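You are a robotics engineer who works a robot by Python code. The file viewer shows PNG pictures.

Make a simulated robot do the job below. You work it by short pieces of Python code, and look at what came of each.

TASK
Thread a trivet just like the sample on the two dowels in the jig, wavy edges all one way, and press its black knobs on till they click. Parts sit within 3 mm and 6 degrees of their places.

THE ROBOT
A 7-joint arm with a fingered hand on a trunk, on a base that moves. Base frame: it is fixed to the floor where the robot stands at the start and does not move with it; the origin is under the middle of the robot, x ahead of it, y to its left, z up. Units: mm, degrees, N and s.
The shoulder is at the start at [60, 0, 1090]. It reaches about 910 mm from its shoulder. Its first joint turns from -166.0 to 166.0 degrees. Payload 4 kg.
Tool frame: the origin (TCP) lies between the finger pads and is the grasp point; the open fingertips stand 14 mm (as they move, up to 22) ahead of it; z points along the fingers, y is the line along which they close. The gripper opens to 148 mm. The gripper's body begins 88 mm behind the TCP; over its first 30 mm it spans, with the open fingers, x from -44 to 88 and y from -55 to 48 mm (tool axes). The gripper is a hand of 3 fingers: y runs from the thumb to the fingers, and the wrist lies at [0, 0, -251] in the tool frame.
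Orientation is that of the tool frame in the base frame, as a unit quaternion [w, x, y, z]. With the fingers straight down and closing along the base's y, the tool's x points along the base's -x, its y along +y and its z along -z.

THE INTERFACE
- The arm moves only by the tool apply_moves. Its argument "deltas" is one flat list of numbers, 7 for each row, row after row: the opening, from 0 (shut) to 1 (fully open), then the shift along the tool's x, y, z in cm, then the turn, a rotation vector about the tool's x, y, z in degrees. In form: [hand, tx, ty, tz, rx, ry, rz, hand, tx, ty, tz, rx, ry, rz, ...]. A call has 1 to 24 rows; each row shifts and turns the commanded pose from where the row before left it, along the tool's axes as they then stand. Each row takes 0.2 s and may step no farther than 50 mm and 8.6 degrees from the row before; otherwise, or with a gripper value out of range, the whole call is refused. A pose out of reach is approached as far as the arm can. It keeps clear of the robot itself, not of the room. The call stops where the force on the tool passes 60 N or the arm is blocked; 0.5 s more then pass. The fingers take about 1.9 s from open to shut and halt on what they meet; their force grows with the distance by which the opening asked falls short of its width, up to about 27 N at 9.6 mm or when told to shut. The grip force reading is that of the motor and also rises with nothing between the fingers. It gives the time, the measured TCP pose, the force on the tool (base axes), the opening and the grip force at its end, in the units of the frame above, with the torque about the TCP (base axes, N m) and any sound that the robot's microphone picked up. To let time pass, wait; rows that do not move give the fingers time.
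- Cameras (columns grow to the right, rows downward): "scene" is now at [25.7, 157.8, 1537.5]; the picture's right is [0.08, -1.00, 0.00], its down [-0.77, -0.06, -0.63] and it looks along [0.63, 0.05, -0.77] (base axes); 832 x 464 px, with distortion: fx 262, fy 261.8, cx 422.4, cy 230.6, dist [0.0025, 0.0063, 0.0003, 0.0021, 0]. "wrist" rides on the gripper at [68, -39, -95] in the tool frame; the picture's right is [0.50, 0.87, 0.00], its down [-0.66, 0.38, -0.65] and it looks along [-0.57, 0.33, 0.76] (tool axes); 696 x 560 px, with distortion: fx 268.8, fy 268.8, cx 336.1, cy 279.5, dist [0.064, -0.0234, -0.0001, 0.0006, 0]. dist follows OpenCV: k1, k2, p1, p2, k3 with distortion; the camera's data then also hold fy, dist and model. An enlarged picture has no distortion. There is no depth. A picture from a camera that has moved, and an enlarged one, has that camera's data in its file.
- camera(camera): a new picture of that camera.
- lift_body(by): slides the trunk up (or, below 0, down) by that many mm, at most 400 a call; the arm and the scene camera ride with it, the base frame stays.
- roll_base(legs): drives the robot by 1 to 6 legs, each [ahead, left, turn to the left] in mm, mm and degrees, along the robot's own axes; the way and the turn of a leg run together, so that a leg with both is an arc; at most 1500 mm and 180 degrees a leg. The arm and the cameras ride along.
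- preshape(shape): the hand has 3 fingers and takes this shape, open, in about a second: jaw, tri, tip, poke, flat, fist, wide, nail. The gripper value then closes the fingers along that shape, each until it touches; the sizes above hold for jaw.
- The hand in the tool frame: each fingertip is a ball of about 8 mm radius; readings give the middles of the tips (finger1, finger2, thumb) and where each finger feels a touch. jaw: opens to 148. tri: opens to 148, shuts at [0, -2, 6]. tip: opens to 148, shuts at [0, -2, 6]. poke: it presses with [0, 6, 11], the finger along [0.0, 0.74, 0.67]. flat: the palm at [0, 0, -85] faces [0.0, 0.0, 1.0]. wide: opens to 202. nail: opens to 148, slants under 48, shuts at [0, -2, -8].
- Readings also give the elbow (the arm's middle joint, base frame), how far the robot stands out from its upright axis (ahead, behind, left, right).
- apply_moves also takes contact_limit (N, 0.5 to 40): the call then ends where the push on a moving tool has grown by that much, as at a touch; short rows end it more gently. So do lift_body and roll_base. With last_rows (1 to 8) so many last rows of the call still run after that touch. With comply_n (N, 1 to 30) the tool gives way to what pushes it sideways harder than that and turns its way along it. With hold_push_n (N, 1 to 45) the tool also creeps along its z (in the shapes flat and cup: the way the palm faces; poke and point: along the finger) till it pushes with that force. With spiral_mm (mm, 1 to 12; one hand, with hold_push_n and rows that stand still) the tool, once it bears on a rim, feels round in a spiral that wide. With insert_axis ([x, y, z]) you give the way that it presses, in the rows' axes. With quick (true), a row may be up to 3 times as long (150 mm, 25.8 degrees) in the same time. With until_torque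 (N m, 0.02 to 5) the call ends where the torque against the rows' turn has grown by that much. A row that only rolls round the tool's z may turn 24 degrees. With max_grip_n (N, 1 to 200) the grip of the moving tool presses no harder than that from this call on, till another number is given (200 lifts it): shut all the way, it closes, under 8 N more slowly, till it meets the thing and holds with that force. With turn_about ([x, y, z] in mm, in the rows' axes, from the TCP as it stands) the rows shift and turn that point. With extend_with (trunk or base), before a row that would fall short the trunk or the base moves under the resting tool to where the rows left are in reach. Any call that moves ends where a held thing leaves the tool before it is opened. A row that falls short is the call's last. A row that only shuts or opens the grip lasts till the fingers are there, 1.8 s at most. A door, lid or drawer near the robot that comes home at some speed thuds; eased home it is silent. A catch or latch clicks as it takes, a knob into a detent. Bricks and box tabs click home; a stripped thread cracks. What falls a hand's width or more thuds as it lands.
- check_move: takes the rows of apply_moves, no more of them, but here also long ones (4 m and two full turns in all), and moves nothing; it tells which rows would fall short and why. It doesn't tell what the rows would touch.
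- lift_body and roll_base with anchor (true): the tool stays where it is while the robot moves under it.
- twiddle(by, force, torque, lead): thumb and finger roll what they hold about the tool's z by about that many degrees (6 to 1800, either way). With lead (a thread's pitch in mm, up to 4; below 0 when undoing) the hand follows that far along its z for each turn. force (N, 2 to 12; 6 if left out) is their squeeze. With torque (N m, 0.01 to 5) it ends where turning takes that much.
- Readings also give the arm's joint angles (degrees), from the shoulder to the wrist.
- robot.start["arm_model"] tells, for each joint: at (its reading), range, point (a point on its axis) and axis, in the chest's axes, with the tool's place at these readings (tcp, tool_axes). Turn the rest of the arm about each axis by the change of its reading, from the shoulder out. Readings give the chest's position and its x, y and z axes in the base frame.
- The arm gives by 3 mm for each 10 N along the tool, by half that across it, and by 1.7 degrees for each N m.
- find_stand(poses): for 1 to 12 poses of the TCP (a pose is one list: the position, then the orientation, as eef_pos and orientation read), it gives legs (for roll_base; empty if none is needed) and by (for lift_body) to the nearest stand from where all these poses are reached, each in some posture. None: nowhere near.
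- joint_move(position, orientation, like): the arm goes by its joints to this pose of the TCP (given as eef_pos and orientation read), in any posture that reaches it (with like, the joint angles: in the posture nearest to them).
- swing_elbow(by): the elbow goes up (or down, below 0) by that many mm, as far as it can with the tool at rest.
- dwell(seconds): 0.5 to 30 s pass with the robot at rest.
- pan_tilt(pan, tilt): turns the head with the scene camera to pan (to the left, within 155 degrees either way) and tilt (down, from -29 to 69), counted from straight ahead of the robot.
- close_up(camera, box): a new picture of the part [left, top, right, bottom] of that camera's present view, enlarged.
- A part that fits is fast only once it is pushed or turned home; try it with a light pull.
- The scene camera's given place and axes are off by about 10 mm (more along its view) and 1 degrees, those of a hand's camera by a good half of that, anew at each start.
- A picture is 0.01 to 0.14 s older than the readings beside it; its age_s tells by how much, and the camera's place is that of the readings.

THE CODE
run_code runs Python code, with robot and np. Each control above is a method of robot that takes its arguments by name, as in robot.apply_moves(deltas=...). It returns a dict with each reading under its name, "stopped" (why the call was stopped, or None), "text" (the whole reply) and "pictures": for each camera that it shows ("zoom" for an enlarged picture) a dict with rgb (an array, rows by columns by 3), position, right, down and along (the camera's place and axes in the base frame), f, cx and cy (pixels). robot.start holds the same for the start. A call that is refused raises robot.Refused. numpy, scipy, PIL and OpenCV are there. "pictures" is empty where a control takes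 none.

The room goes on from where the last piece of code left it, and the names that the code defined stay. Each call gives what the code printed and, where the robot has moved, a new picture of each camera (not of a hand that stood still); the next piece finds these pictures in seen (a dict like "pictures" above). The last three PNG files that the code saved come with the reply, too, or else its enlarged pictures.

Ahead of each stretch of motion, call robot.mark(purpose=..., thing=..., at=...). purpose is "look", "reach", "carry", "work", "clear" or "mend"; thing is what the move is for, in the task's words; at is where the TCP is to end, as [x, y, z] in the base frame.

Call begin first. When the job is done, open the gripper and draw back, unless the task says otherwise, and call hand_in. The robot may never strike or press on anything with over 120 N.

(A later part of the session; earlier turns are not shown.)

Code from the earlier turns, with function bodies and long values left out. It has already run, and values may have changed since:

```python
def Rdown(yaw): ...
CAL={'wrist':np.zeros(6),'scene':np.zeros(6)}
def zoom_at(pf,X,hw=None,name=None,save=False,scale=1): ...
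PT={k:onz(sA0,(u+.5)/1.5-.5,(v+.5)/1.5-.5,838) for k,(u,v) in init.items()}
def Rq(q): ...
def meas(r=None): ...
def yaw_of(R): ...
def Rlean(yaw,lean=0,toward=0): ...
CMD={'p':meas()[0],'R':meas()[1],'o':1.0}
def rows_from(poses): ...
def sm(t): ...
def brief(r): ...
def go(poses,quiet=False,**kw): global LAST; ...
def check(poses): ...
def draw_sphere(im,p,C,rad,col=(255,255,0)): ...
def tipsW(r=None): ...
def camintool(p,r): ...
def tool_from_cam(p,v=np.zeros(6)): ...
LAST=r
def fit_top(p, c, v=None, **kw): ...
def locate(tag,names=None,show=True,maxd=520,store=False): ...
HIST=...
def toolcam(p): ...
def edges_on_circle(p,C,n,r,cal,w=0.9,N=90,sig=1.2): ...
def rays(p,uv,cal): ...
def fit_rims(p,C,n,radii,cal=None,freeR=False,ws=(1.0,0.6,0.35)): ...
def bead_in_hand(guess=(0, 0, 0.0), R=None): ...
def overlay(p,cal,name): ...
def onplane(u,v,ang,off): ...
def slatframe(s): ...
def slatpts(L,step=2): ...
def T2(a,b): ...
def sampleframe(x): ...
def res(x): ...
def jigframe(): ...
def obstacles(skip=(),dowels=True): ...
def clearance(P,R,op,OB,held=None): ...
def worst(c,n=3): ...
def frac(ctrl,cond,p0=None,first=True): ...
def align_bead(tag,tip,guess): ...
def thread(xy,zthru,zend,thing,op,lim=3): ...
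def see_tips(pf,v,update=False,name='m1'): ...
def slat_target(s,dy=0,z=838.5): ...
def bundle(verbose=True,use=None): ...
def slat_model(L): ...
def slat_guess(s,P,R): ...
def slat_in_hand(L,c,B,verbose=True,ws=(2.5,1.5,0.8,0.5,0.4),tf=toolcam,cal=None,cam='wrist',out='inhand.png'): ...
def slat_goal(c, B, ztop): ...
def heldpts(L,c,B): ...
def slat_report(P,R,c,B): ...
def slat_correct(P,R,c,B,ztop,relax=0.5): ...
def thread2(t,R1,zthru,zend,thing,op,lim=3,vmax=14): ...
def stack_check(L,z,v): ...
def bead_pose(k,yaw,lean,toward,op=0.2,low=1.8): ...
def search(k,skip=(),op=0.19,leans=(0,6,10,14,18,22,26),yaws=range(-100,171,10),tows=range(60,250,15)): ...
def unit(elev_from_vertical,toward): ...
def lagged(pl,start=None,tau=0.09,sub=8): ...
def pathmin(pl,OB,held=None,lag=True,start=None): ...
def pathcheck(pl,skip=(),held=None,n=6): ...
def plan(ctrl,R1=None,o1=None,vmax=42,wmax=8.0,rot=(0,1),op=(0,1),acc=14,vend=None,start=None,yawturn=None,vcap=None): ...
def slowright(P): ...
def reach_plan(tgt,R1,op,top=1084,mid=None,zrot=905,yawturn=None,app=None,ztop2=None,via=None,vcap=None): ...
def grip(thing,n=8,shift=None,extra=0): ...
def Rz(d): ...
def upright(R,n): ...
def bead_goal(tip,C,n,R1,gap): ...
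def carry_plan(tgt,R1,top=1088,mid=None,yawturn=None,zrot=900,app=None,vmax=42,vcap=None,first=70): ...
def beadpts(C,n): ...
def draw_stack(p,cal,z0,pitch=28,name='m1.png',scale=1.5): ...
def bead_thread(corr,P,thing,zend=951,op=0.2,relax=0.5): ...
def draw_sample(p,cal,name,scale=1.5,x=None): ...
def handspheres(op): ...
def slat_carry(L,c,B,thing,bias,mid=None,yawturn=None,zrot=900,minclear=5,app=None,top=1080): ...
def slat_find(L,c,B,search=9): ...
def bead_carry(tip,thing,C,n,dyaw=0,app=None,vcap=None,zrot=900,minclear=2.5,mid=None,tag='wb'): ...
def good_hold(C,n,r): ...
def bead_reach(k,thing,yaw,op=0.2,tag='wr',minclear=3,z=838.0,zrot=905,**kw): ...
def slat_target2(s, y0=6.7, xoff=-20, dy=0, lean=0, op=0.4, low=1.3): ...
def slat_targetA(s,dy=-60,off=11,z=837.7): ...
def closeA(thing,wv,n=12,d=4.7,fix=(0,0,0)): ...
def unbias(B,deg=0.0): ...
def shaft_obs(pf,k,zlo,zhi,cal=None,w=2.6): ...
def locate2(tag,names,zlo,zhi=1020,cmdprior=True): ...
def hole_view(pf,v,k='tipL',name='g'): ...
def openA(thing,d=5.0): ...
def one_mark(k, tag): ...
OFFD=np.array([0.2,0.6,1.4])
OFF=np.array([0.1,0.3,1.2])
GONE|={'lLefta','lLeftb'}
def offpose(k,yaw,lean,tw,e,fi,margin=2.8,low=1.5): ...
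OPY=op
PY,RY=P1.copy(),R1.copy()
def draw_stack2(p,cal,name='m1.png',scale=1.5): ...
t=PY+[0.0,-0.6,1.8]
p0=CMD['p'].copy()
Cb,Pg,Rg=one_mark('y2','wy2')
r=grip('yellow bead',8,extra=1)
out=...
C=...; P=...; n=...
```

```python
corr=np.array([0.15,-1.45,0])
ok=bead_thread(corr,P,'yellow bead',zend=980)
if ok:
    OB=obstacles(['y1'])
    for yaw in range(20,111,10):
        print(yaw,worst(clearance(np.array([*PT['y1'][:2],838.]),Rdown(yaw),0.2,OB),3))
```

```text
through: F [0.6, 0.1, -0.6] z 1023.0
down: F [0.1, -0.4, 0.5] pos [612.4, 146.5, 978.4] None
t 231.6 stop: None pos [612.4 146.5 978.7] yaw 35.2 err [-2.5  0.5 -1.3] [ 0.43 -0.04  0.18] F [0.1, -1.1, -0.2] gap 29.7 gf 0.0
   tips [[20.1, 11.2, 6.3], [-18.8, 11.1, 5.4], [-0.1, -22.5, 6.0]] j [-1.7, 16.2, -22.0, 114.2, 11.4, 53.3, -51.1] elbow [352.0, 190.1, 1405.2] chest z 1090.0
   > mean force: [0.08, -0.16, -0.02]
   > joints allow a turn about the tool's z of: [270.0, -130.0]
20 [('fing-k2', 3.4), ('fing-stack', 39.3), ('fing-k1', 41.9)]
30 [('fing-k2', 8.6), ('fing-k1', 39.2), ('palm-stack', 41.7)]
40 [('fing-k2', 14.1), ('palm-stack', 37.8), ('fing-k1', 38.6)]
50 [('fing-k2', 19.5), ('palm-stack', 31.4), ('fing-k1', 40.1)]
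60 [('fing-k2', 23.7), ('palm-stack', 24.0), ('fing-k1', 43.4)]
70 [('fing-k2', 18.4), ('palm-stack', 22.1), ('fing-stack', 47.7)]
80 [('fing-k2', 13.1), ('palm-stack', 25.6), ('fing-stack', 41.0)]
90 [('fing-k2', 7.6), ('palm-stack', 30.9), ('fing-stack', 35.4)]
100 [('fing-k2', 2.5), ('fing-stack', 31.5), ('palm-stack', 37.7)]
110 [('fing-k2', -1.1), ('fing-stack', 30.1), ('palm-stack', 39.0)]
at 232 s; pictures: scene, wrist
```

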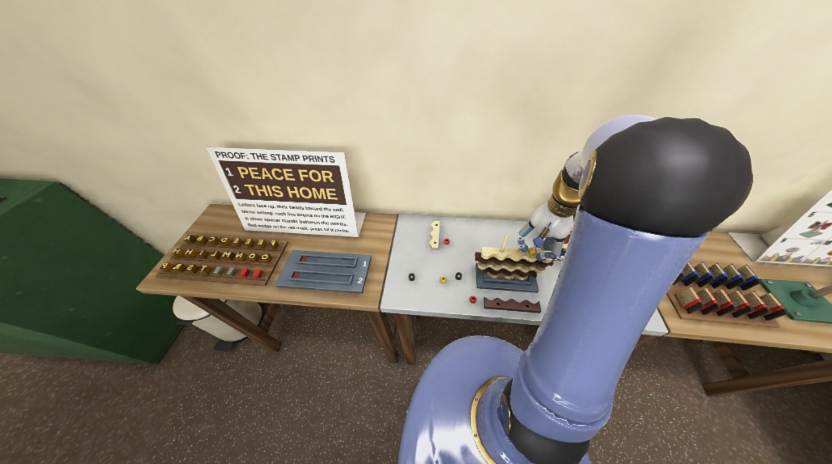

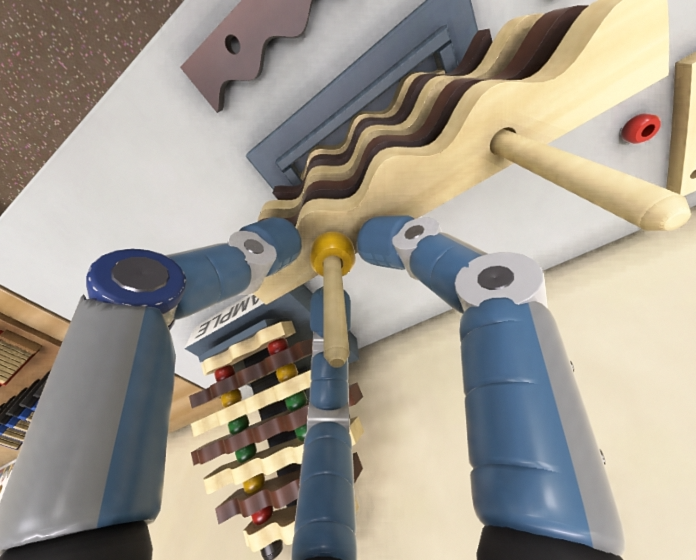

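```python
e_=bead_reach('y1','yellow bead',55,zrot=930)
if e_ is not None:
    Cb,Pg,Rg=one_mark('y1','wy3');print('bead - tcp',(Cb-Pg).round(2))
```

```text
17 rows; clearance [('fing-stack', 6.5, '~z980'), ('fing-dowel', 8.7, 'z983'), ('fing-k2', 22.1, '~z839'), ('palm-stack', 27.4, '~z839'), ('palm-dowel', 38.8, '~z980'), ('fing-k1', 41.6, 'z839')]
t 235.4 stop: None pos [549.2 373.2 837.2] yaw 55.0 err [-0.2  2.3 -2. ] [ 0.12 -0.4  -0.02] F [-0.1, -0.2, -0.3] gap 30.1 gf 0.1
   tips [[20.1, 11.2, 6.3], [-19.8, 10.7, 6.9], [0.0, -22.9, 6.1]] j [-23.8, 30.2, -3.9, 123.7, 4.4, 25.8, -27.7] elbow [396.2, 290.5, 1361.7] chest z 1090.2
   > joints allow a turn about the tool's z of: [250.0, -210.0]
wr n 5 res {'r1': 0.02, 'r4': 0.06, 'y1': 0.04, 'lShorta': 0.04, 'lShortb': 0.05} v [ 0.18 -0.38 -0.14 -0.03  0.02  0.01]
   vision tcp [549.72 372.23 837.81] yaw 55.00 tilt [0.17 0.25] cmd-vis [-0.28 -1.38  1.39] read-vis [-0.52  0.97 -0.61]
tcp - wanted [ 0.38  1.68 -0.19]
bead seen at [549.62 370.29 836.74] tilt [-0.  -0.3] med 0.036 given tcp [550.04 371.98 837.92]
bead - tcp [-0.42 -1.69 -1.18]
at 235 s; pictures: scene, wrist, x.png, g.png
```

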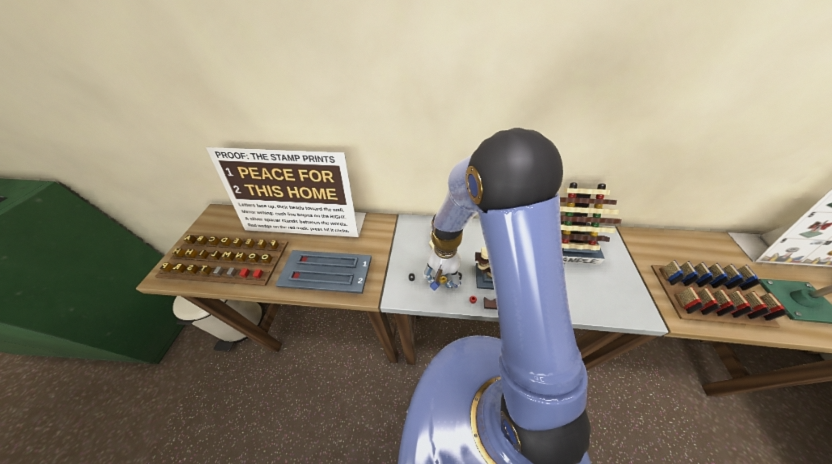

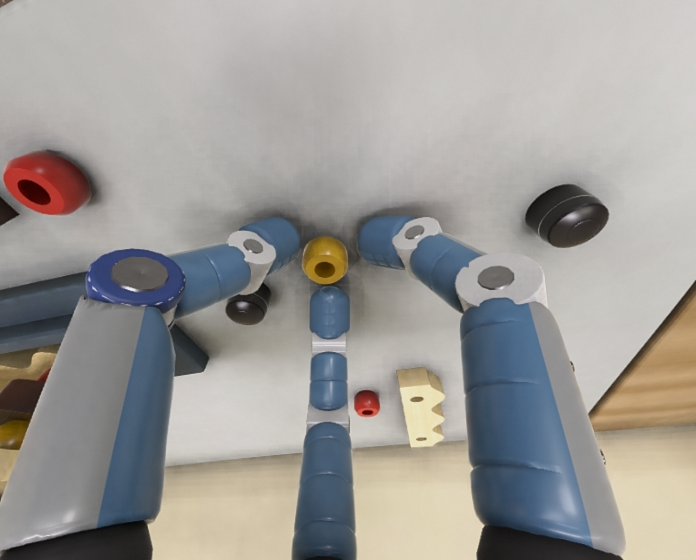

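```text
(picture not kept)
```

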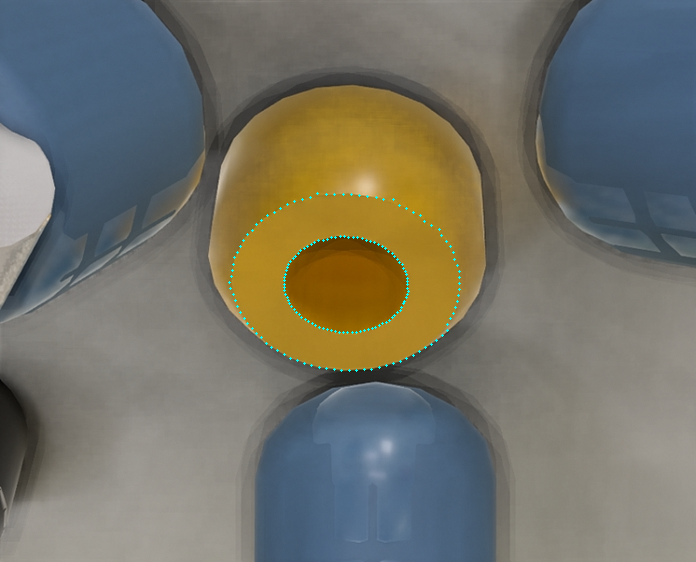

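```python
pf,v,P,R=locate('wy3',show=False)
KN2=[]
for k in('k1','k2'):
    p=zoom_at(pf,PT[k]-[0,0,9],name='kn_'+k,save=True);KN2.append((k,p,CAL['wrist']+v))
r=grip('yellow bead',8,extra=1)
GONE.add('y1')
C,n=bead_in_hand((0,0,1.0),CMD['R'])
if good_hold(C,n,r):
    out=bead_carry('tipL','yellow bead',C,n,dyaw=15)
    if out: corr,P,R,C,n=out
```

```text
wy3 n 5 res {'r1': 0.02, 'r4': 0.06, 'y1': 0.05, 'lShorta': 0.04, 'lShortb': 0.05} v [ 0.18 -0.39 -0.14 -0.03  0.02  0.01]
   vision tcp [549.72 372.23 837.81] yaw 55.00 tilt [0.18 0.25] cmd-vis [-0.28 -1.38  1.39] read-vis [-0.52  0.97 -0.61]
t 236.7 stop: None pos [549.5 373.1 837.5] yaw 55.1 err [ 0.1  2.2 -1.7] [ 0.19 -0.54  0.09] F [0.1, -0.2, 0.4] gap 17.8 gf 8.4
   tips [[15.1, 8.1, 5.7], [-12.5, 7.8, 5.2], [0.7, -14.5, 5.7]] j [-23.8, 30.2, -3.9, 123.8, 4.4, 25.8, -27.7] elbow [391.9, 287.4, 1362.5] chest z 1090.2
   > mean force: [0.01, -0.08, 0.13]
   > touch: [[10.6, 3.4, 5.0], [-8.9, 3.3, 4.9], [0.3, -9.1, 4.7]]
   > joints allow a turn about the tool's z of: [250.0, -210.0]
bead top in tool [ 1.03 -0.1   0.37] tilt [-0.4 -0.6  0. ] med 0.037
15 rows; clearance [('held-dowel', 17.5, 'z1057'), ('fing-dowel', 18.6, 'z1057'), ('fing-k2', 22.1, '~z839'), ('palm-stack', 27.4, '~z845'), ('held-k2', 30.9, '~z839'), ('fing-k1', 46.4, '~z839')]
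t 240.1 stop: None pos [ 601.4  227.5 1056. ] yaw 69.8 err [-0.9  0.6 -1.6] [ 0.38  0.13 -0.17] F [-0.6, -0.8, -0.8] gap 16.8 gf 8.0
   tips [[15.1, 8.1, 5.7], [-13.3, 6.9, 5.3], [0.7, -14.5, 5.7]] j [-9.4, 6.5, -13.1, 110.7, 1.3, 63.0, -63.4] elbow [300.5, 196.8, 1422.1] chest z 1090.2
   > touch: [[10.0, 4.1, 5.0], [-9.7, 4.4, 4.8], [0.0, -9.4, 4.9]]
   > joints allow a turn about the tool's z of: [240.0, -110.0]
wb n 3 res {'r1': 0.03, 'r4': 0.01, 'lShortb': 0.03} v [ 0.36 -0.47  1.33  0.03 -0.04  0.02]
   vision tcp [ 602.62  226.9  1055.69] yaw 69.86 tilt [-0.14 -0.27] cmd-vis [-0.3   0.03  1.94] read-vis [-1.22  0.6   0.31]
bead top in tool [ 0.85 -0.07  0.81] tilt [-0.3 -0.8  0. ] med 0.023
tip seen [ 601.62  226.55 1025.86] r 2.17 n 60 map [ 601.12  226.59 1025.86]
corr [-0.17 -0.71 -0.  ] gap above tip 15.0
at 240 s; pictures: scene, wrist, kn_k1.png, kn_k2.png, inhand.png
```

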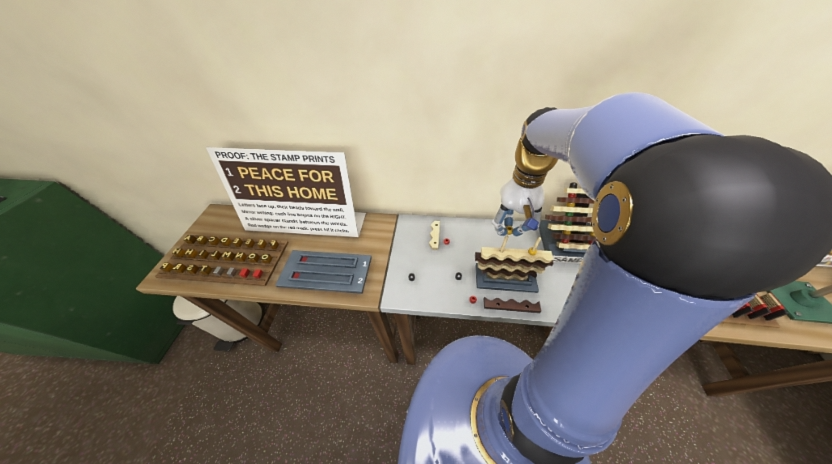

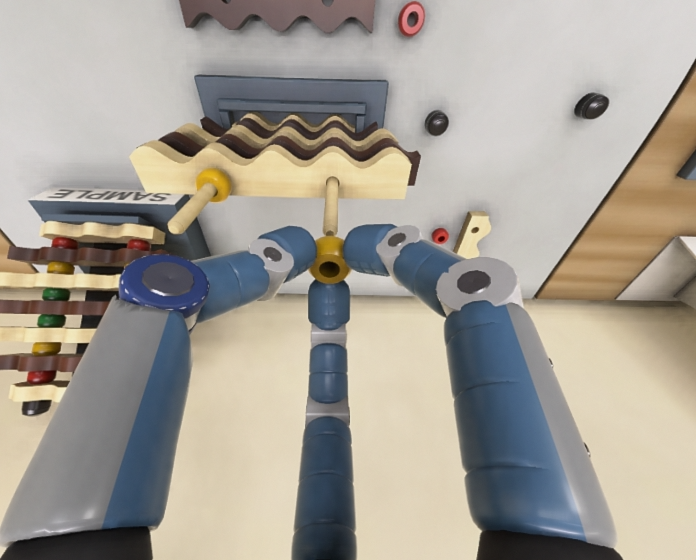

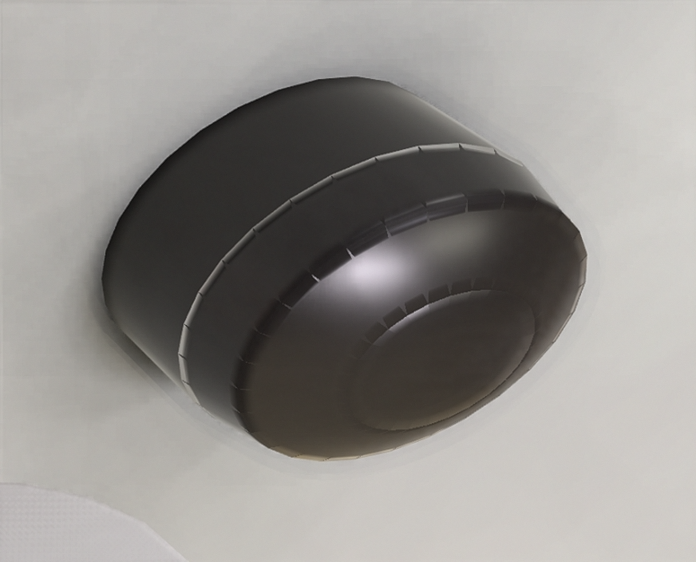

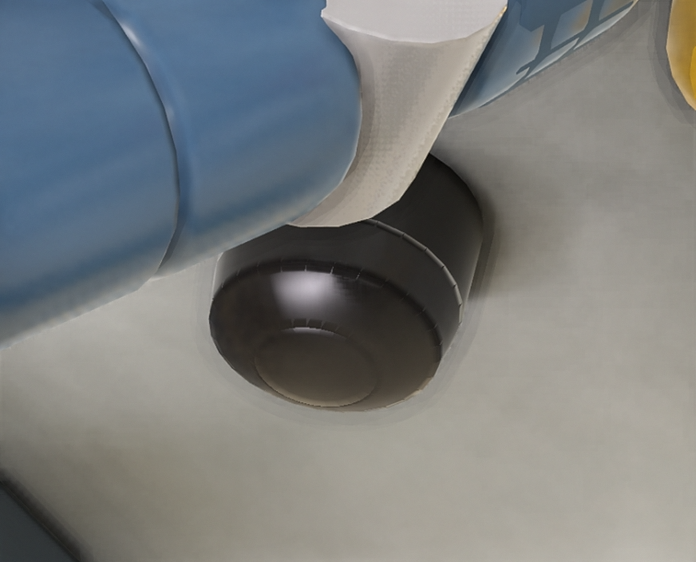

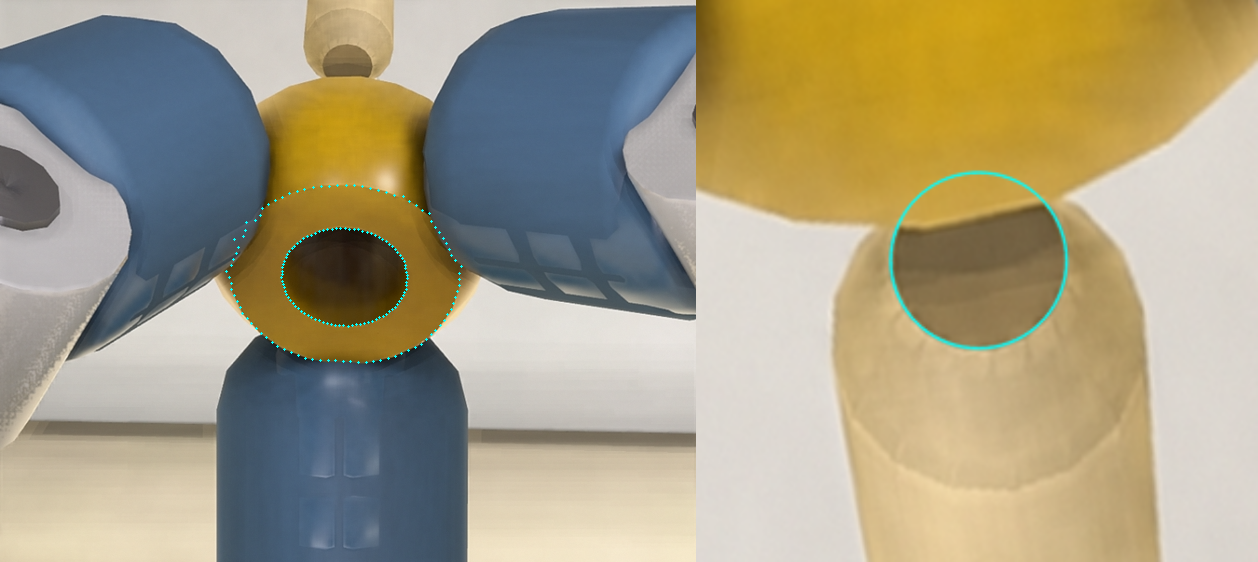

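```python
ok=bead_thread(corr,P,'yellow bead',zend=979.5)
OB=obstacles(['dFR'])
for dy in(-60,60,180):
    P1,R1,wv=slat_targetA('dFR',dy=dy)
    cl={}
    for z in (0,15,30,60,90,120,150):
        for k,d in clearance(P1+[0,0,z],R1,0.38,OB).items():
            if d<cl.get(k,(1e9,))[0]:cl[k]=(round(float(d),1),z)
    print(dy,P1.round(1),round(yaw_of(R1),1),sorted([(v_,k) for k,v_ in cl.items()])[:5])
```

```text
through: F [-1.1, 0.6, 0.3] z 1023.5
down: F [0.3, 0.4, 0.1] pos [602.4, 226.9, 976.9] None
t 244.9 stop: None pos [602.5 226.9 977.3] yaw 69.8 err [ 0.1  0.4 -2.2] [ 0.38  0.13 -0.17] F [-0.7, 0.1, 0.0] gap 29.4 gf 0.0
   tips [[19.9, 11.6, 5.3], [-18.7, 11.2, 5.0], [-0.2, -20.9, 5.7]] j [-8.3, 12.8, -12.5, 117.8, 3.1, 49.6, -65.0] elbow [335.7, 205.6, 1410.7] chest z 1090.2
   > mean force: [0.25, -0.01, -0.05]
   > joints allow a turn about the tool's z of: [290.0, -110.0]
-60 [524.6 166.6 837.7] 129.2 [((8.7, 0), 'palm-stack'), ((10.4, 0), 'fing-jig'), ((23.0, 60), 'palm-dowel'), ((24.5, 60), 'fing-stack'), ((33.6, 0), 'wrist-stack')]
60 [524.6 166.6 837.7] -110.8 [((-17.5, 15), 'cam-stack'), ((7.8, 30), 'palm-stack'), ((10.0, 60), 'cam-dowel'), ((10.4, 0), 'fing-jig'), ((24.5, 60), 'fing-stack')]
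180 [524.6 166.6 837.7] 9.2 [((10.4, 0), 'fing-jig'), ((17.3, 30), 'palm-stack'), ((24.5, 60), 'fing-stack'), ((33.3, 90), 'palm-dowel'), ((33.6, 0), 'wrist-stack')]
at 245 s; pictures: scene, wrist
```

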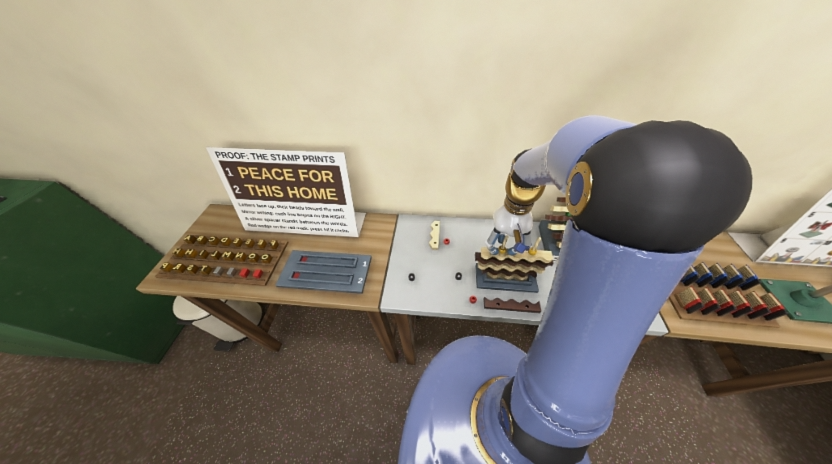

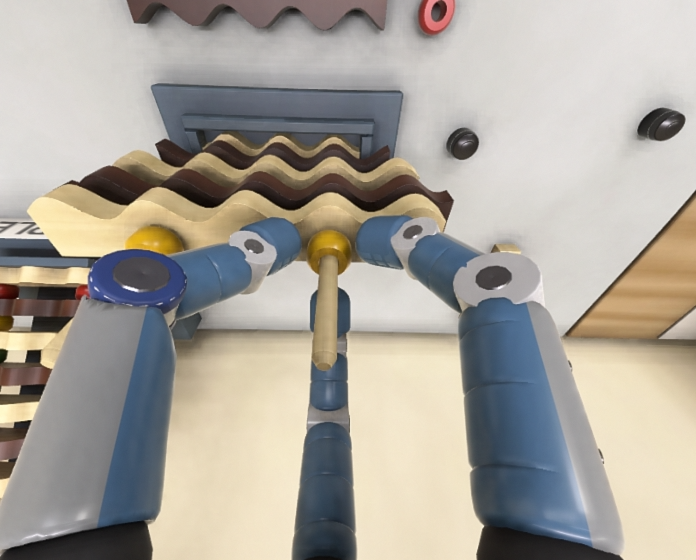

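```python
P1,R1,wv=slat_targetA('dFR',dy=-60)
hov=P1+[0,0,22]
pl=reach_plan(hov+OFF,R1,0.38,zrot=985,via=[hov+[-14,-2,205],hov+[-10,-2,70]])
b=pathcheck(pl,['dFR'],n=8)
txt=robot.check_move(deltas=rows_from(pl))['text'];print(txt)
if min(x[0] for x in b.values())>5 and 'every row is in reach' in txt:
    robot.mark(purpose='reach',thing='short dark slat',at=list(P1))
    r=go(pl)
    pf,v,P,R=locate('wd1',show=True)
    print('tcp - hover',(P-hov).round(2),'yaw',yaw_of(R)-yaw_of(R1))
```

```text
17 rows; clearance [('fing-stack', 5.0, '~z979'), ('palm-stack', 8.7, 'z860'), ('fing-dowel', 9.4, '~z1018'), ('fing-jig', 21.5, 'z860'), ('palm-dowel', 27.4, '~z900'), ('wrist-stack', 44.9, 'z860'), ('wrist-dowel', 50.1, 'z860'), ('cam-dowel', 71.4, '~z979')]
every row is in reach
fingertips at the last pose, as now bent (base frame): [[502.0, 164.0, 853.0], [532.0, 188.0, 854.0], [538.0, 151.0, 853.0]]
at 245 s; pictures: scene, wrist
```

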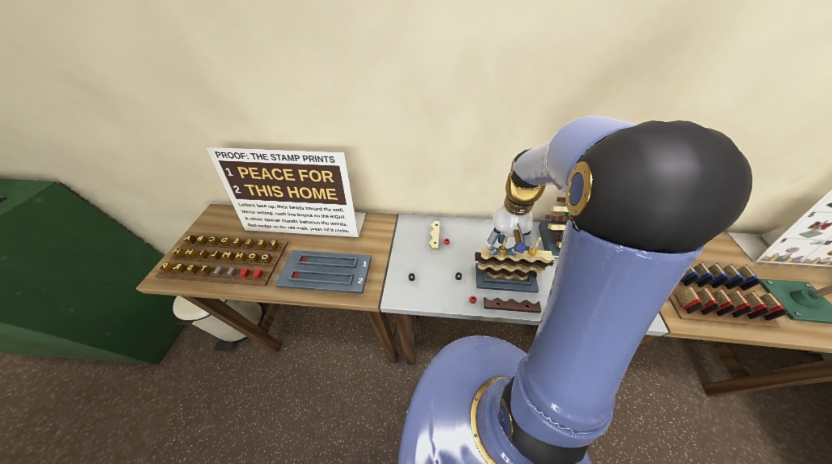

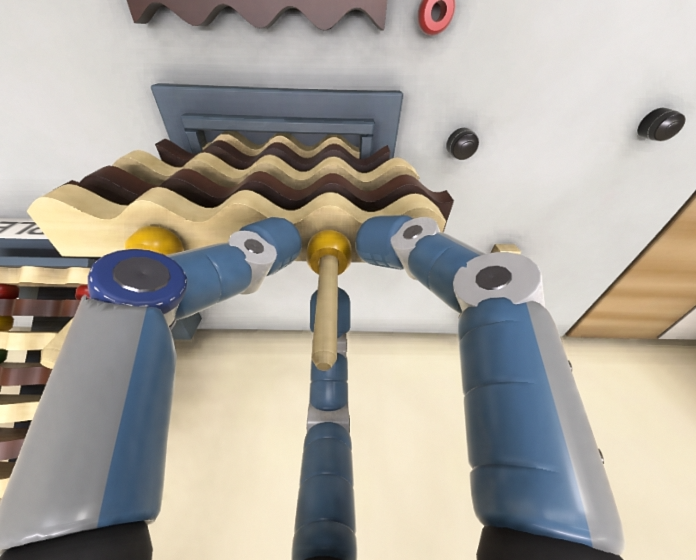

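```python
robot.mark(purpose='reach',thing='short dark slat',at=list(P1))
r=go(pl)
pf,v,P,R=locate('wd1',show=True)
print('tcp - hover',(P-hov).round(2),'yaw',yaw_of(R)-yaw_of(R1))
print(worst(clearance(P,R,0.38,obstacles(['dFR'])),4))
```

```text
t 248.7 stop: None pos [522.6 168.7 858.1] yaw 129.3 err [-2.1  1.8 -2.8] [ 0.04 -0.11  0.08] F [-0.5, -0.5, 0.1] gap 56.6 gf 0.0
   tips [[30.9, 17.2, 6.1], [-30.6, 17.4, 6.1], [0.1, -35.4, 6.5]] j [-3.5, 19.4, -17.3, 139.7, 15.4, 22.2, -145.6] elbow [370.9, 201.6, 1397.7] chest z 1089.9
   > joints allow a turn about the tool's z of: [360.0, -100.0]
wd1 n 3 res {'r1': 0.06, 'dFRa': 0.06, 'dFRb': 0.02} v [-0.83 -1.43  0.42  0.01  0.03 -0.06]
   vision tcp [523.46 168.4  859.37] yaw 129.19 tilt [ 0.17 -0.09] cmd-vis [ 1.27 -1.53  1.53] read-vis [-0.86  0.3  -1.27]
tcp - hover [-1.17  1.83 -0.33] yaw 0.0043909570308926504
[('palm-stack', 10.8), ('fing-jig', 21.8), ('fing-stack', 25.6), ('wrist-stack', 45.6)]
at 249 s; pictures: scene, wrist, loc.png
```

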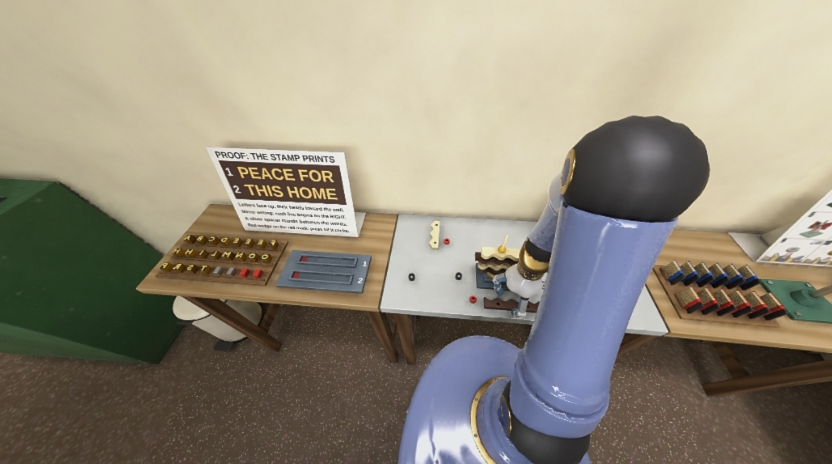

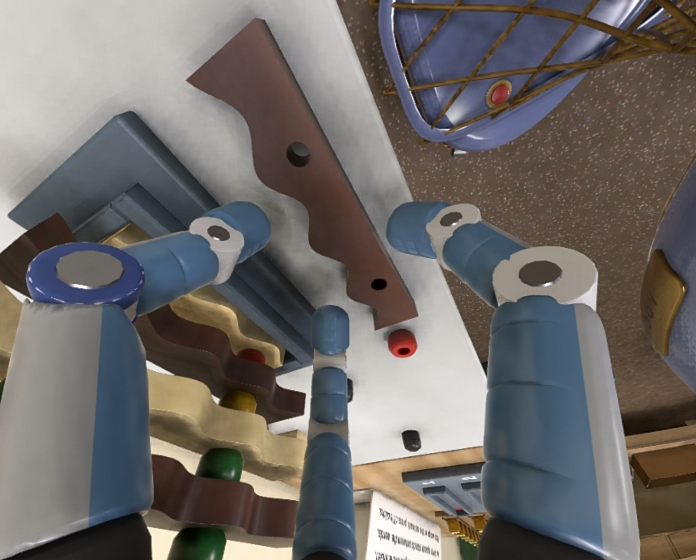

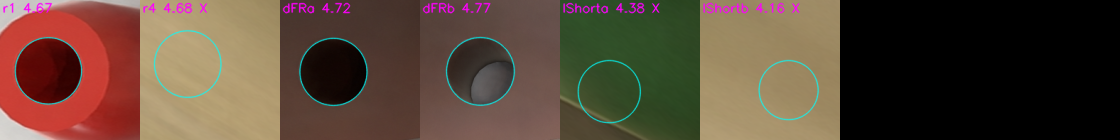

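```python
cg,Bg=slat_guess('dFR',P,R);print(cg.round(2))
c,B=slat_in_hand(155,cg,Bg)
want=R1.T@(slatframe('dFR')[0]-P1);print('wanted at grasp',want.round(2),'move by',(R@(c-want)).round(2))
```

```text
[ 9.81  3.42 22.91]
slat c [ 9.86  3.34 22.69] along [ 0.5004 -0.8658 -0.0022] up [-0.48 -0.13 -0.  ] med 0.067 n [66, 71, 101, 99, 56]
wanted at grasp [9.53 5.5  1.27] move by [  1.17  -1.91 -21.42]
at 249 s; pictures: inhand.png
```

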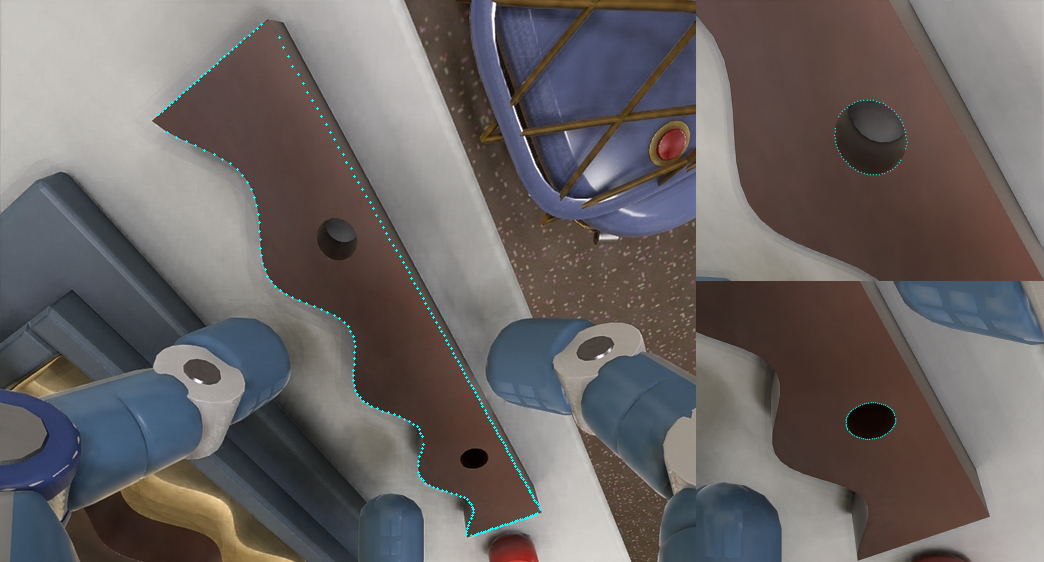

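```python
t=CMD['p']+[0.9,-1.6,-21.4]
robot.mark(purpose='reach',thing='short dark slat',at=list(P1))
r=go(plan([t],vmax=12,acc=7,vend=4))
c,B=slat_in_hand(155,want,B) if False else slat_find(155,want,B,5)
fix=CMD['R']@(c-want);print('fix',fix.round(2))
```

```text
t 249.9 stop: None pos [525.  167.6 836.6] yaw 129.3 err [-0.6  2.3 -2.9] [ 0.08 -0.22  0.08] F [0.3, -0.9, -0.2] gap 56.6 gf 0.0
   tips [[30.9, 17.2, 6.1], [-30.6, 17.4, 6.1], [0.1, -35.4, 6.5]] j [0.1, 23.7, -13.8, 139.4, 18.2, 18.1, -148.6] elbow [392.8, 199.1, 1382.6] chest z 1089.9
   > joints allow a turn about the tool's z of: [360.0, -110.0]
holes [ 30.8 -28.1   1.2] [-9.6 41.7  1.3] 80.7
slat c [10.89  6.48  0.68] along [ 0.501  -0.8654 -0.0011] up [-0.47 -0.2  -0.  ] med 0.071 n [68, 70, 101, 99, 56]
fix [-1.68 -0.1   0.59]
at 250 s; pictures: scene, wrist, inhand.png
```

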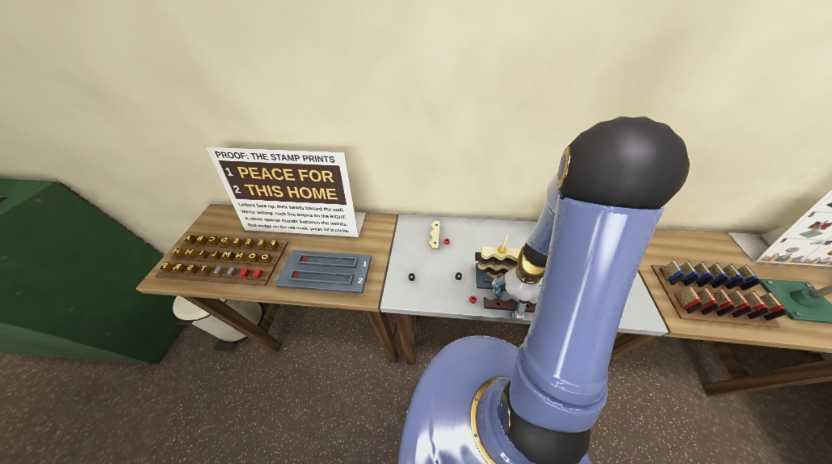

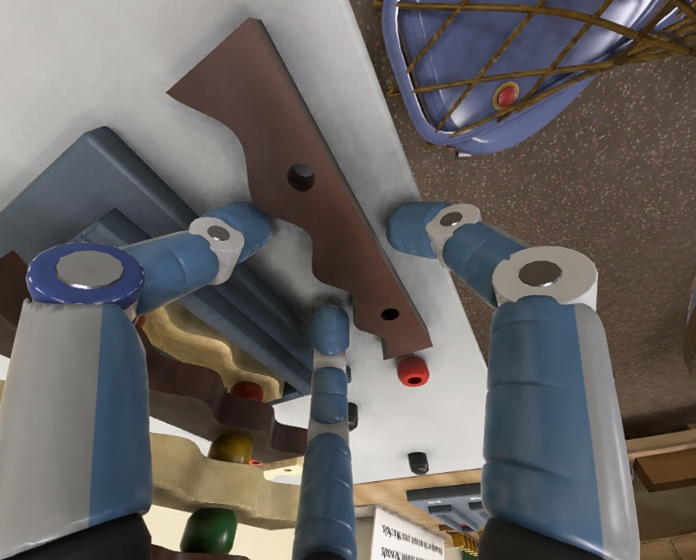

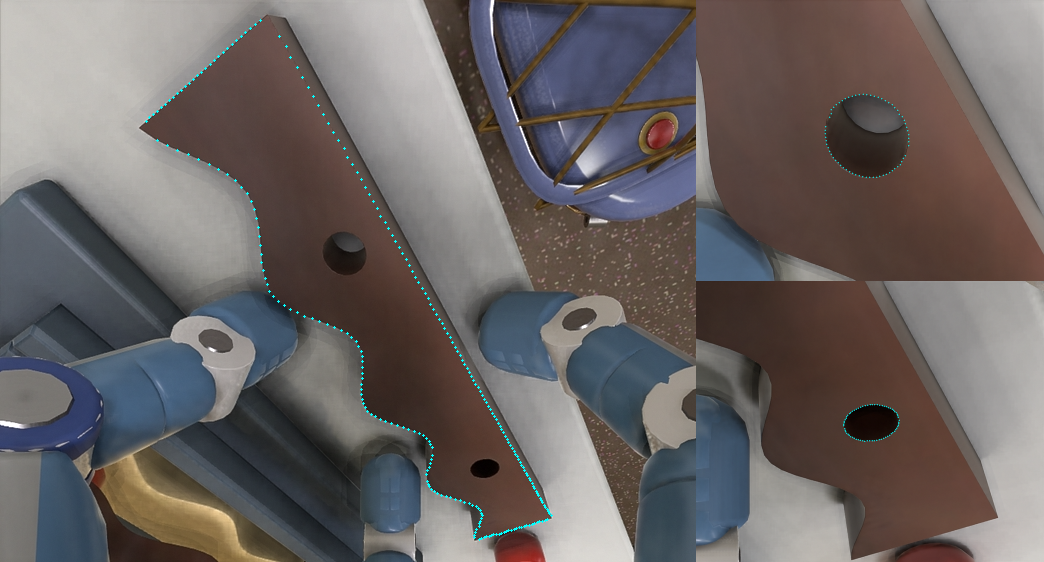

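```python
r=closeA('short dark slat',wv,fix=(-1.4,-0.1,0.2))
GONE|={'dFRa','dFRb'}
c,B=slat_find(155,np.array([6.3,3.2,0.8]),B,6)
t,Rg=slat_goal(c,B,1025.8+14+7);t=t+OFFD;p0=CMD['p']
print(t,yaw_of(Rg))
for zr,top in ((1040,1085),(1050,1090)):
    pl=carry_plan(t,Rg,top=top,mid=[[p0[0]-10,p0[1]-2,top+10]],vmax=36,yawturn=-180,zrot=zr,app=unit(4,190))
    b=pathcheck(pl,held=heldpts(155,c,B),n=7)
    print(robot.check_move(deltas=rows_from(pl[:24]))['text'])
```

```text
t 251.8 stop: None pos [519.2 165.7 838.6] yaw 129.3 err [-0.4  1.3 -1.1] [ 0.08 -0.22  0.08] F [0.5, 0.2, -0.5] gap 37.6 gf 12.3
   tips [[20.6, 10.8, 3.5], [-18.5, 10.3, 3.7], [0.0, -21.9, 4.3]] j [0.3, 22.9, -13.7, 140.6, 18.0, 17.6, -148.7] elbow [389.3, 195.4, 1386.4] chest z 1089.9
   > mean force: [-0.05, 0.22, 0.06]
   > touch: [[15.7, 8.3, 3.9], [-12.5, 10.3, 2.9], [3.5, -16.8, 4.1]]
   > joints allow a turn about the tool's z of: [360.0, -110.0]
holes [ 26.8 -31.5   0.8] [-15.2  37.5   0.9] 80.8
slat c [5.87 2.82 0.8 ] along [ 0.5148 -0.8572  0.012 ] up [-0.33 -1.   -0.  ] med 0.066 n [68, 71, 92, 62, 56]
[ 601.5693903   186.05674123 1049.0803094 ] -49.61611673663535
33 rows; clearance [('held-dowel', 7.5, 'z1049'), ('palm-stack', 12.3, '~z840'), ('fing-dowel', 22.1, 'z1049'), ('fing-jig', 22.9, '~z840'), ('held-r1', 23.9, '~z843'), ('palm-dowel', 30.6, '~z903'), ('fing-stack', 34.8, '~z841')]
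every row is in reach
fingertips at the last pose, as now bent (base frame): [[575.0, 198.0, 1085.0], [577.0, 159.0, 1086.0], [543.0, 175.0, 1085.0]]
33 rows; clearance [('held-dowel', 7.5, 'z1049'), ('palm-stack', 12.3, '~z840'), ('fing-dowel', 22.1, 'z1049'), ('fing-jig', 22.9, '~z840'), ('held-r1', 23.9, '~z843'), ('palm-dowel', 30.6, '~z904'), ('fing-stack', 34.8, '~z841')]
every row is in reach
fingertips at the last pose, as now bent (base frame): [[578.0, 199.0, 1089.0], [580.0, 160.0, 1090.0], [547.0, 176.0, 1089.0]]
at 252 s; pictures: scene, wrist, inhand.png
```

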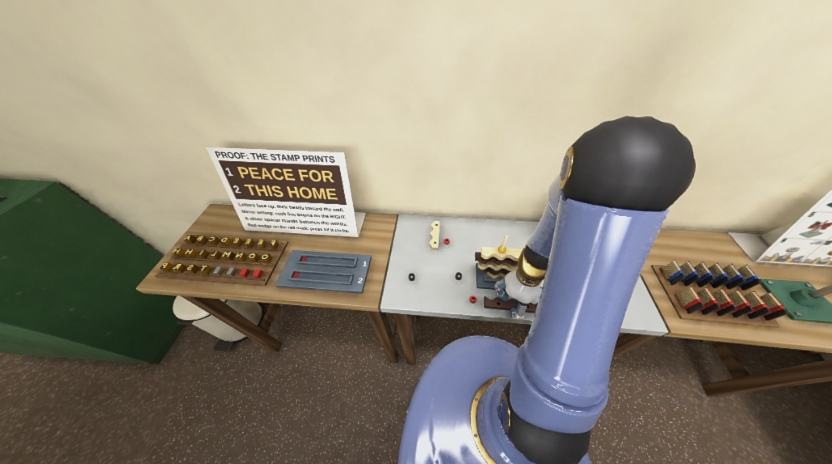

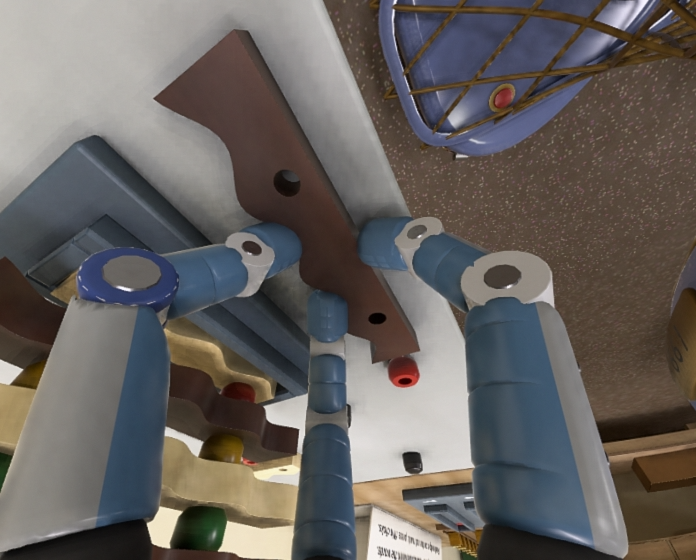

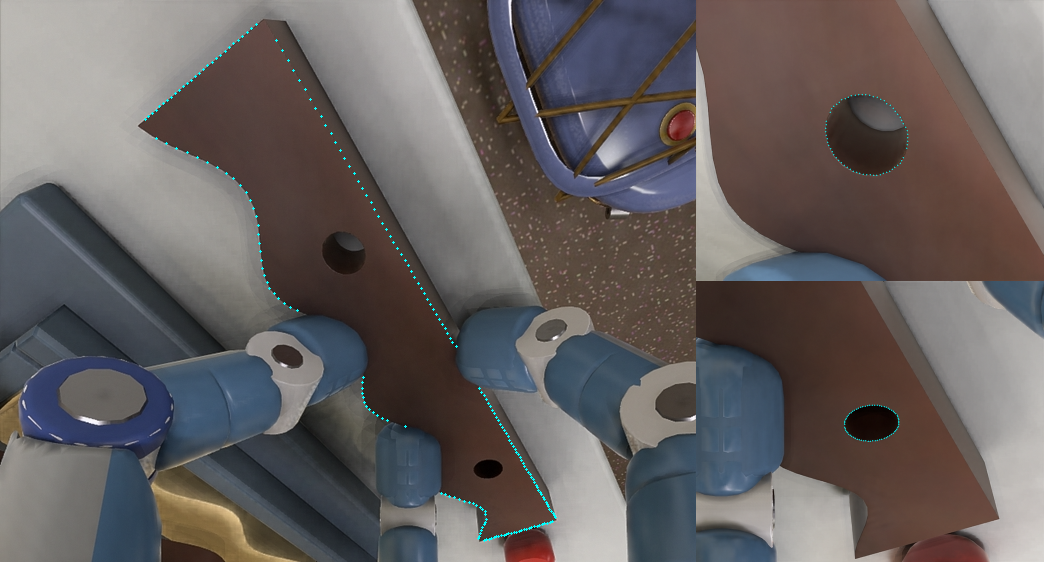

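```python
pl=carry_plan(t,Rg,top=1080,mid=[[p0[0]-10,p0[1]-2,1092]],vmax=36,yawturn=-180,zrot=1010,app=unit(4,190))
b=pathcheck(pl,held=heldpts(155,c,B),n=7)
if min(x[0] for x in b.values())>6:
    robot.mark(purpose='carry',thing='short dark slat',at=[t[0],t[1],991])
    r=go(pl)
    if not r['stopped']:
        pf,v,P,R=locate2('wd2',[],977,990)
        c,B=slat_find(155,c,B,6)
        slat_report(P,R,c,B)
```

```text
32 rows; clearance [('held-dowel', 7.5, 'z1049'), ('palm-stack', 12.3, '~z840'), ('fing-dowel', 22.1, 'z1049'), ('fing-jig', 22.9, '~z840'), ('held-r1', 23.9, '~z843'), ('palm-dowel', 30.6, '~z903'), ('fing-stack', 34.8, '~z841')]
t 253.2 stop: stopped in row 5: the held thing left the tool; the commanded pose is now the measured one pos [517.1 164.3 897.9] yaw 129.2 err [  -6.7   -1.8 -174.1] [-0.29 -1.11 69.65] F [-0.3, 0.2, -0.5] gap 17.1 gf 0.1
   tips [[14.8, 8.1, 5.9], [-13.8, 8.3, 6.1], [-0.5, -17.2, 6.9]] j [-6.0, 11.5, -20.4, 140.1, 8.6, 28.9, -140.1] elbow [326.0, 195.1, 1413.0] chest z 1090.9
   > joints allow a turn about the tool's z of: [360.0, -40.0]
   > stopped in row 5: the held thing left the tool; the commanded pose is now the measured one
at 253 s; pictures: scene, wrist
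```

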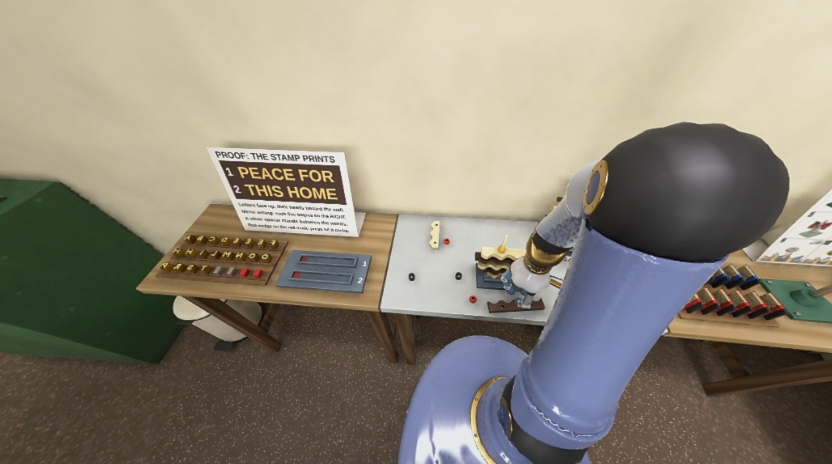

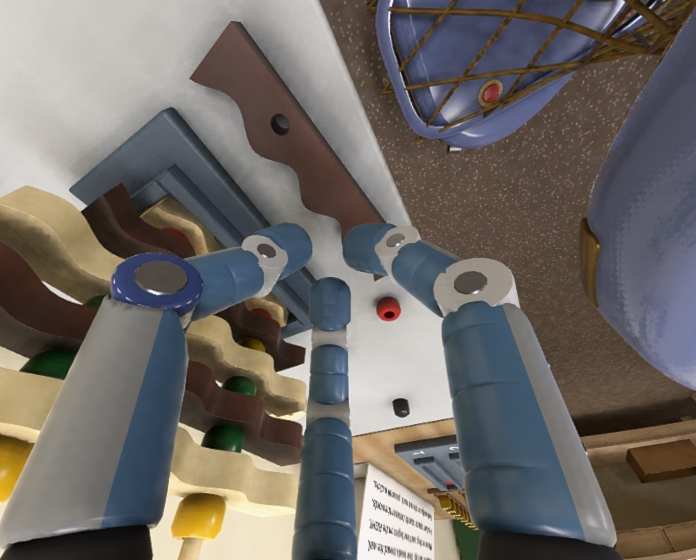

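```python
print(LAST['text'])
print(CMD)
import linecache,re
cells=sorted([k for k in linecache.cache if re.match(r'code\d+$',k)],key=lambda k:int(k[4:]))
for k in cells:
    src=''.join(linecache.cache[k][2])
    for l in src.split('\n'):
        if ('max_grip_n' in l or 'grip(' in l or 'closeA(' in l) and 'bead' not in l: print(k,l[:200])
print(type(HIST),len(HIST))
try: print(HIST[-1])
except Exception as e: print(e)
```

```text
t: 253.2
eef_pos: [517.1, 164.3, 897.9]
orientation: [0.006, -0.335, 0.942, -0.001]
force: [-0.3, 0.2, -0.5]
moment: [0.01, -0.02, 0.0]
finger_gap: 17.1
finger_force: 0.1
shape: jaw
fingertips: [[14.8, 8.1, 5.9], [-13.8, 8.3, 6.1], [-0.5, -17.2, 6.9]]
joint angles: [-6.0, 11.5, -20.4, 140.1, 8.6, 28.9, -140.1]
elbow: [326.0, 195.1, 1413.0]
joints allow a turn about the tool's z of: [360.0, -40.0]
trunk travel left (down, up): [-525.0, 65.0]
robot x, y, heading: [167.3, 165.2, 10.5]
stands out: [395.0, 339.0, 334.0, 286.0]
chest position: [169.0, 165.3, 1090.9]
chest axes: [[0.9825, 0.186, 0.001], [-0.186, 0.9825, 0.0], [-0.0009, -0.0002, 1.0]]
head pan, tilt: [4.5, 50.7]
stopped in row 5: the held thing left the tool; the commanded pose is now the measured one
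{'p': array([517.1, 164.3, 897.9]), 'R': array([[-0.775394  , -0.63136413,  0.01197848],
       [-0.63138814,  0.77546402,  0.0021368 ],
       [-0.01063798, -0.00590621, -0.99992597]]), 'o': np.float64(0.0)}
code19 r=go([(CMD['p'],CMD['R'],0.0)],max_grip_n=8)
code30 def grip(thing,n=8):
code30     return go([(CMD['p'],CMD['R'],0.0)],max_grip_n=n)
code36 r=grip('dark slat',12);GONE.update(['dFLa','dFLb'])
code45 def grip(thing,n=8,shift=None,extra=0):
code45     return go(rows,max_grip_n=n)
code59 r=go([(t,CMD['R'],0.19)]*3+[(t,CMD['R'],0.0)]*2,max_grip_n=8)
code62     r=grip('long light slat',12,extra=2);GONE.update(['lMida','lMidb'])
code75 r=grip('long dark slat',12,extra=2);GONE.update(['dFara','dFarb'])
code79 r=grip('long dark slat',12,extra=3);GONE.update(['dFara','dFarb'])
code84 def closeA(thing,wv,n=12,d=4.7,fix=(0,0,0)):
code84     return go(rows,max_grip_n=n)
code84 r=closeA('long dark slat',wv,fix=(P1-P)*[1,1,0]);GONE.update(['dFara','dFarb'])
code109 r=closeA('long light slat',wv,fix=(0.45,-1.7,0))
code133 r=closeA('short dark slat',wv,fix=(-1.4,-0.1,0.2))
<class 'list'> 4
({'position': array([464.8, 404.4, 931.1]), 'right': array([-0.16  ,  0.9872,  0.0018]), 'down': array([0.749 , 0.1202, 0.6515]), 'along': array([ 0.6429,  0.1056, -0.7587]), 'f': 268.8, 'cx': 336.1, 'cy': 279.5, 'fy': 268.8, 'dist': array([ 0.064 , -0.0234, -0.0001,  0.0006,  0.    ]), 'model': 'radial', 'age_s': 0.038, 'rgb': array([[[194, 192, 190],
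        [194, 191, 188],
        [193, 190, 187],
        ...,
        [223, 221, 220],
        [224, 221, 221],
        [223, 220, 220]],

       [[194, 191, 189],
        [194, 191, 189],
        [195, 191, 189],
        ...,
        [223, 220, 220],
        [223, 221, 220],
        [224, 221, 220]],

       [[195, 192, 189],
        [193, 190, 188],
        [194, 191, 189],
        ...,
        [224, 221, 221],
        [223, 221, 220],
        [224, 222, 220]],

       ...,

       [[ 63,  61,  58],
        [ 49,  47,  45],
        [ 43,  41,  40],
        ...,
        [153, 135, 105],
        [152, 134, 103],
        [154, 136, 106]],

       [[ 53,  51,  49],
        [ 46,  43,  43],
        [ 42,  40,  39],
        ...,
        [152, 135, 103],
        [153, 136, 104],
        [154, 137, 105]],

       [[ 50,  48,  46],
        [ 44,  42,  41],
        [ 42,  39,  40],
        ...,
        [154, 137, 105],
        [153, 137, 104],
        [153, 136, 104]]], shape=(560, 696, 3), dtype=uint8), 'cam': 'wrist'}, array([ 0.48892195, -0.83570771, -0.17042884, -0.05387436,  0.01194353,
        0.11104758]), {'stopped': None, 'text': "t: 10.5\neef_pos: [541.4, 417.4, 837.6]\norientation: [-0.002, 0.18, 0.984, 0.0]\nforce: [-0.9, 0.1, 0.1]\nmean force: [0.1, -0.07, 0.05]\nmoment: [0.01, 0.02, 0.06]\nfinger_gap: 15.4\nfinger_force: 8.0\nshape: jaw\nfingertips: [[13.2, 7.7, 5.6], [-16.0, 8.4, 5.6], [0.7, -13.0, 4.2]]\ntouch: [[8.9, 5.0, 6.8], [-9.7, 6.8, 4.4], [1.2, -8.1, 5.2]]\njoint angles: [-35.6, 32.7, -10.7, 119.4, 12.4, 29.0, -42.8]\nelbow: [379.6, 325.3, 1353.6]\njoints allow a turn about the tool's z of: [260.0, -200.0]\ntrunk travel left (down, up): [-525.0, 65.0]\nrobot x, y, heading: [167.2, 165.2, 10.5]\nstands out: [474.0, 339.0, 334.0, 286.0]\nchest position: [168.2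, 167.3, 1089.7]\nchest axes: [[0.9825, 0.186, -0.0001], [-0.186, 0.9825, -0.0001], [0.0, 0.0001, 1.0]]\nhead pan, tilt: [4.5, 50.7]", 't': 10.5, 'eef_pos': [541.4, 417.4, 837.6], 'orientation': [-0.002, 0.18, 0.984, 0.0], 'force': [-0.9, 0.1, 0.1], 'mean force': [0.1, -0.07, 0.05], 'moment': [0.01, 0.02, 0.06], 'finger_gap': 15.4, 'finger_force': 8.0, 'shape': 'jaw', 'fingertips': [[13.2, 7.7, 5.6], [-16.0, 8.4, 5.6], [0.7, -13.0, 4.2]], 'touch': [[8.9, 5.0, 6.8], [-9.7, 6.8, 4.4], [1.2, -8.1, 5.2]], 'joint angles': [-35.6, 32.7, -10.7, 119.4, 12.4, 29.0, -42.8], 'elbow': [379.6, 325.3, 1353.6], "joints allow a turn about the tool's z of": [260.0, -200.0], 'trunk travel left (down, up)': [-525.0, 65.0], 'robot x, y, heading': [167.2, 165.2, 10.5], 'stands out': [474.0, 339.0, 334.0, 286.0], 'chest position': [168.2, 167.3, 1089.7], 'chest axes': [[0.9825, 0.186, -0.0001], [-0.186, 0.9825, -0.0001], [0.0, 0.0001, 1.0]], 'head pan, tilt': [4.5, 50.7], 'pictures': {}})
at 253 s; pictures: none, as the robot has not moved
```

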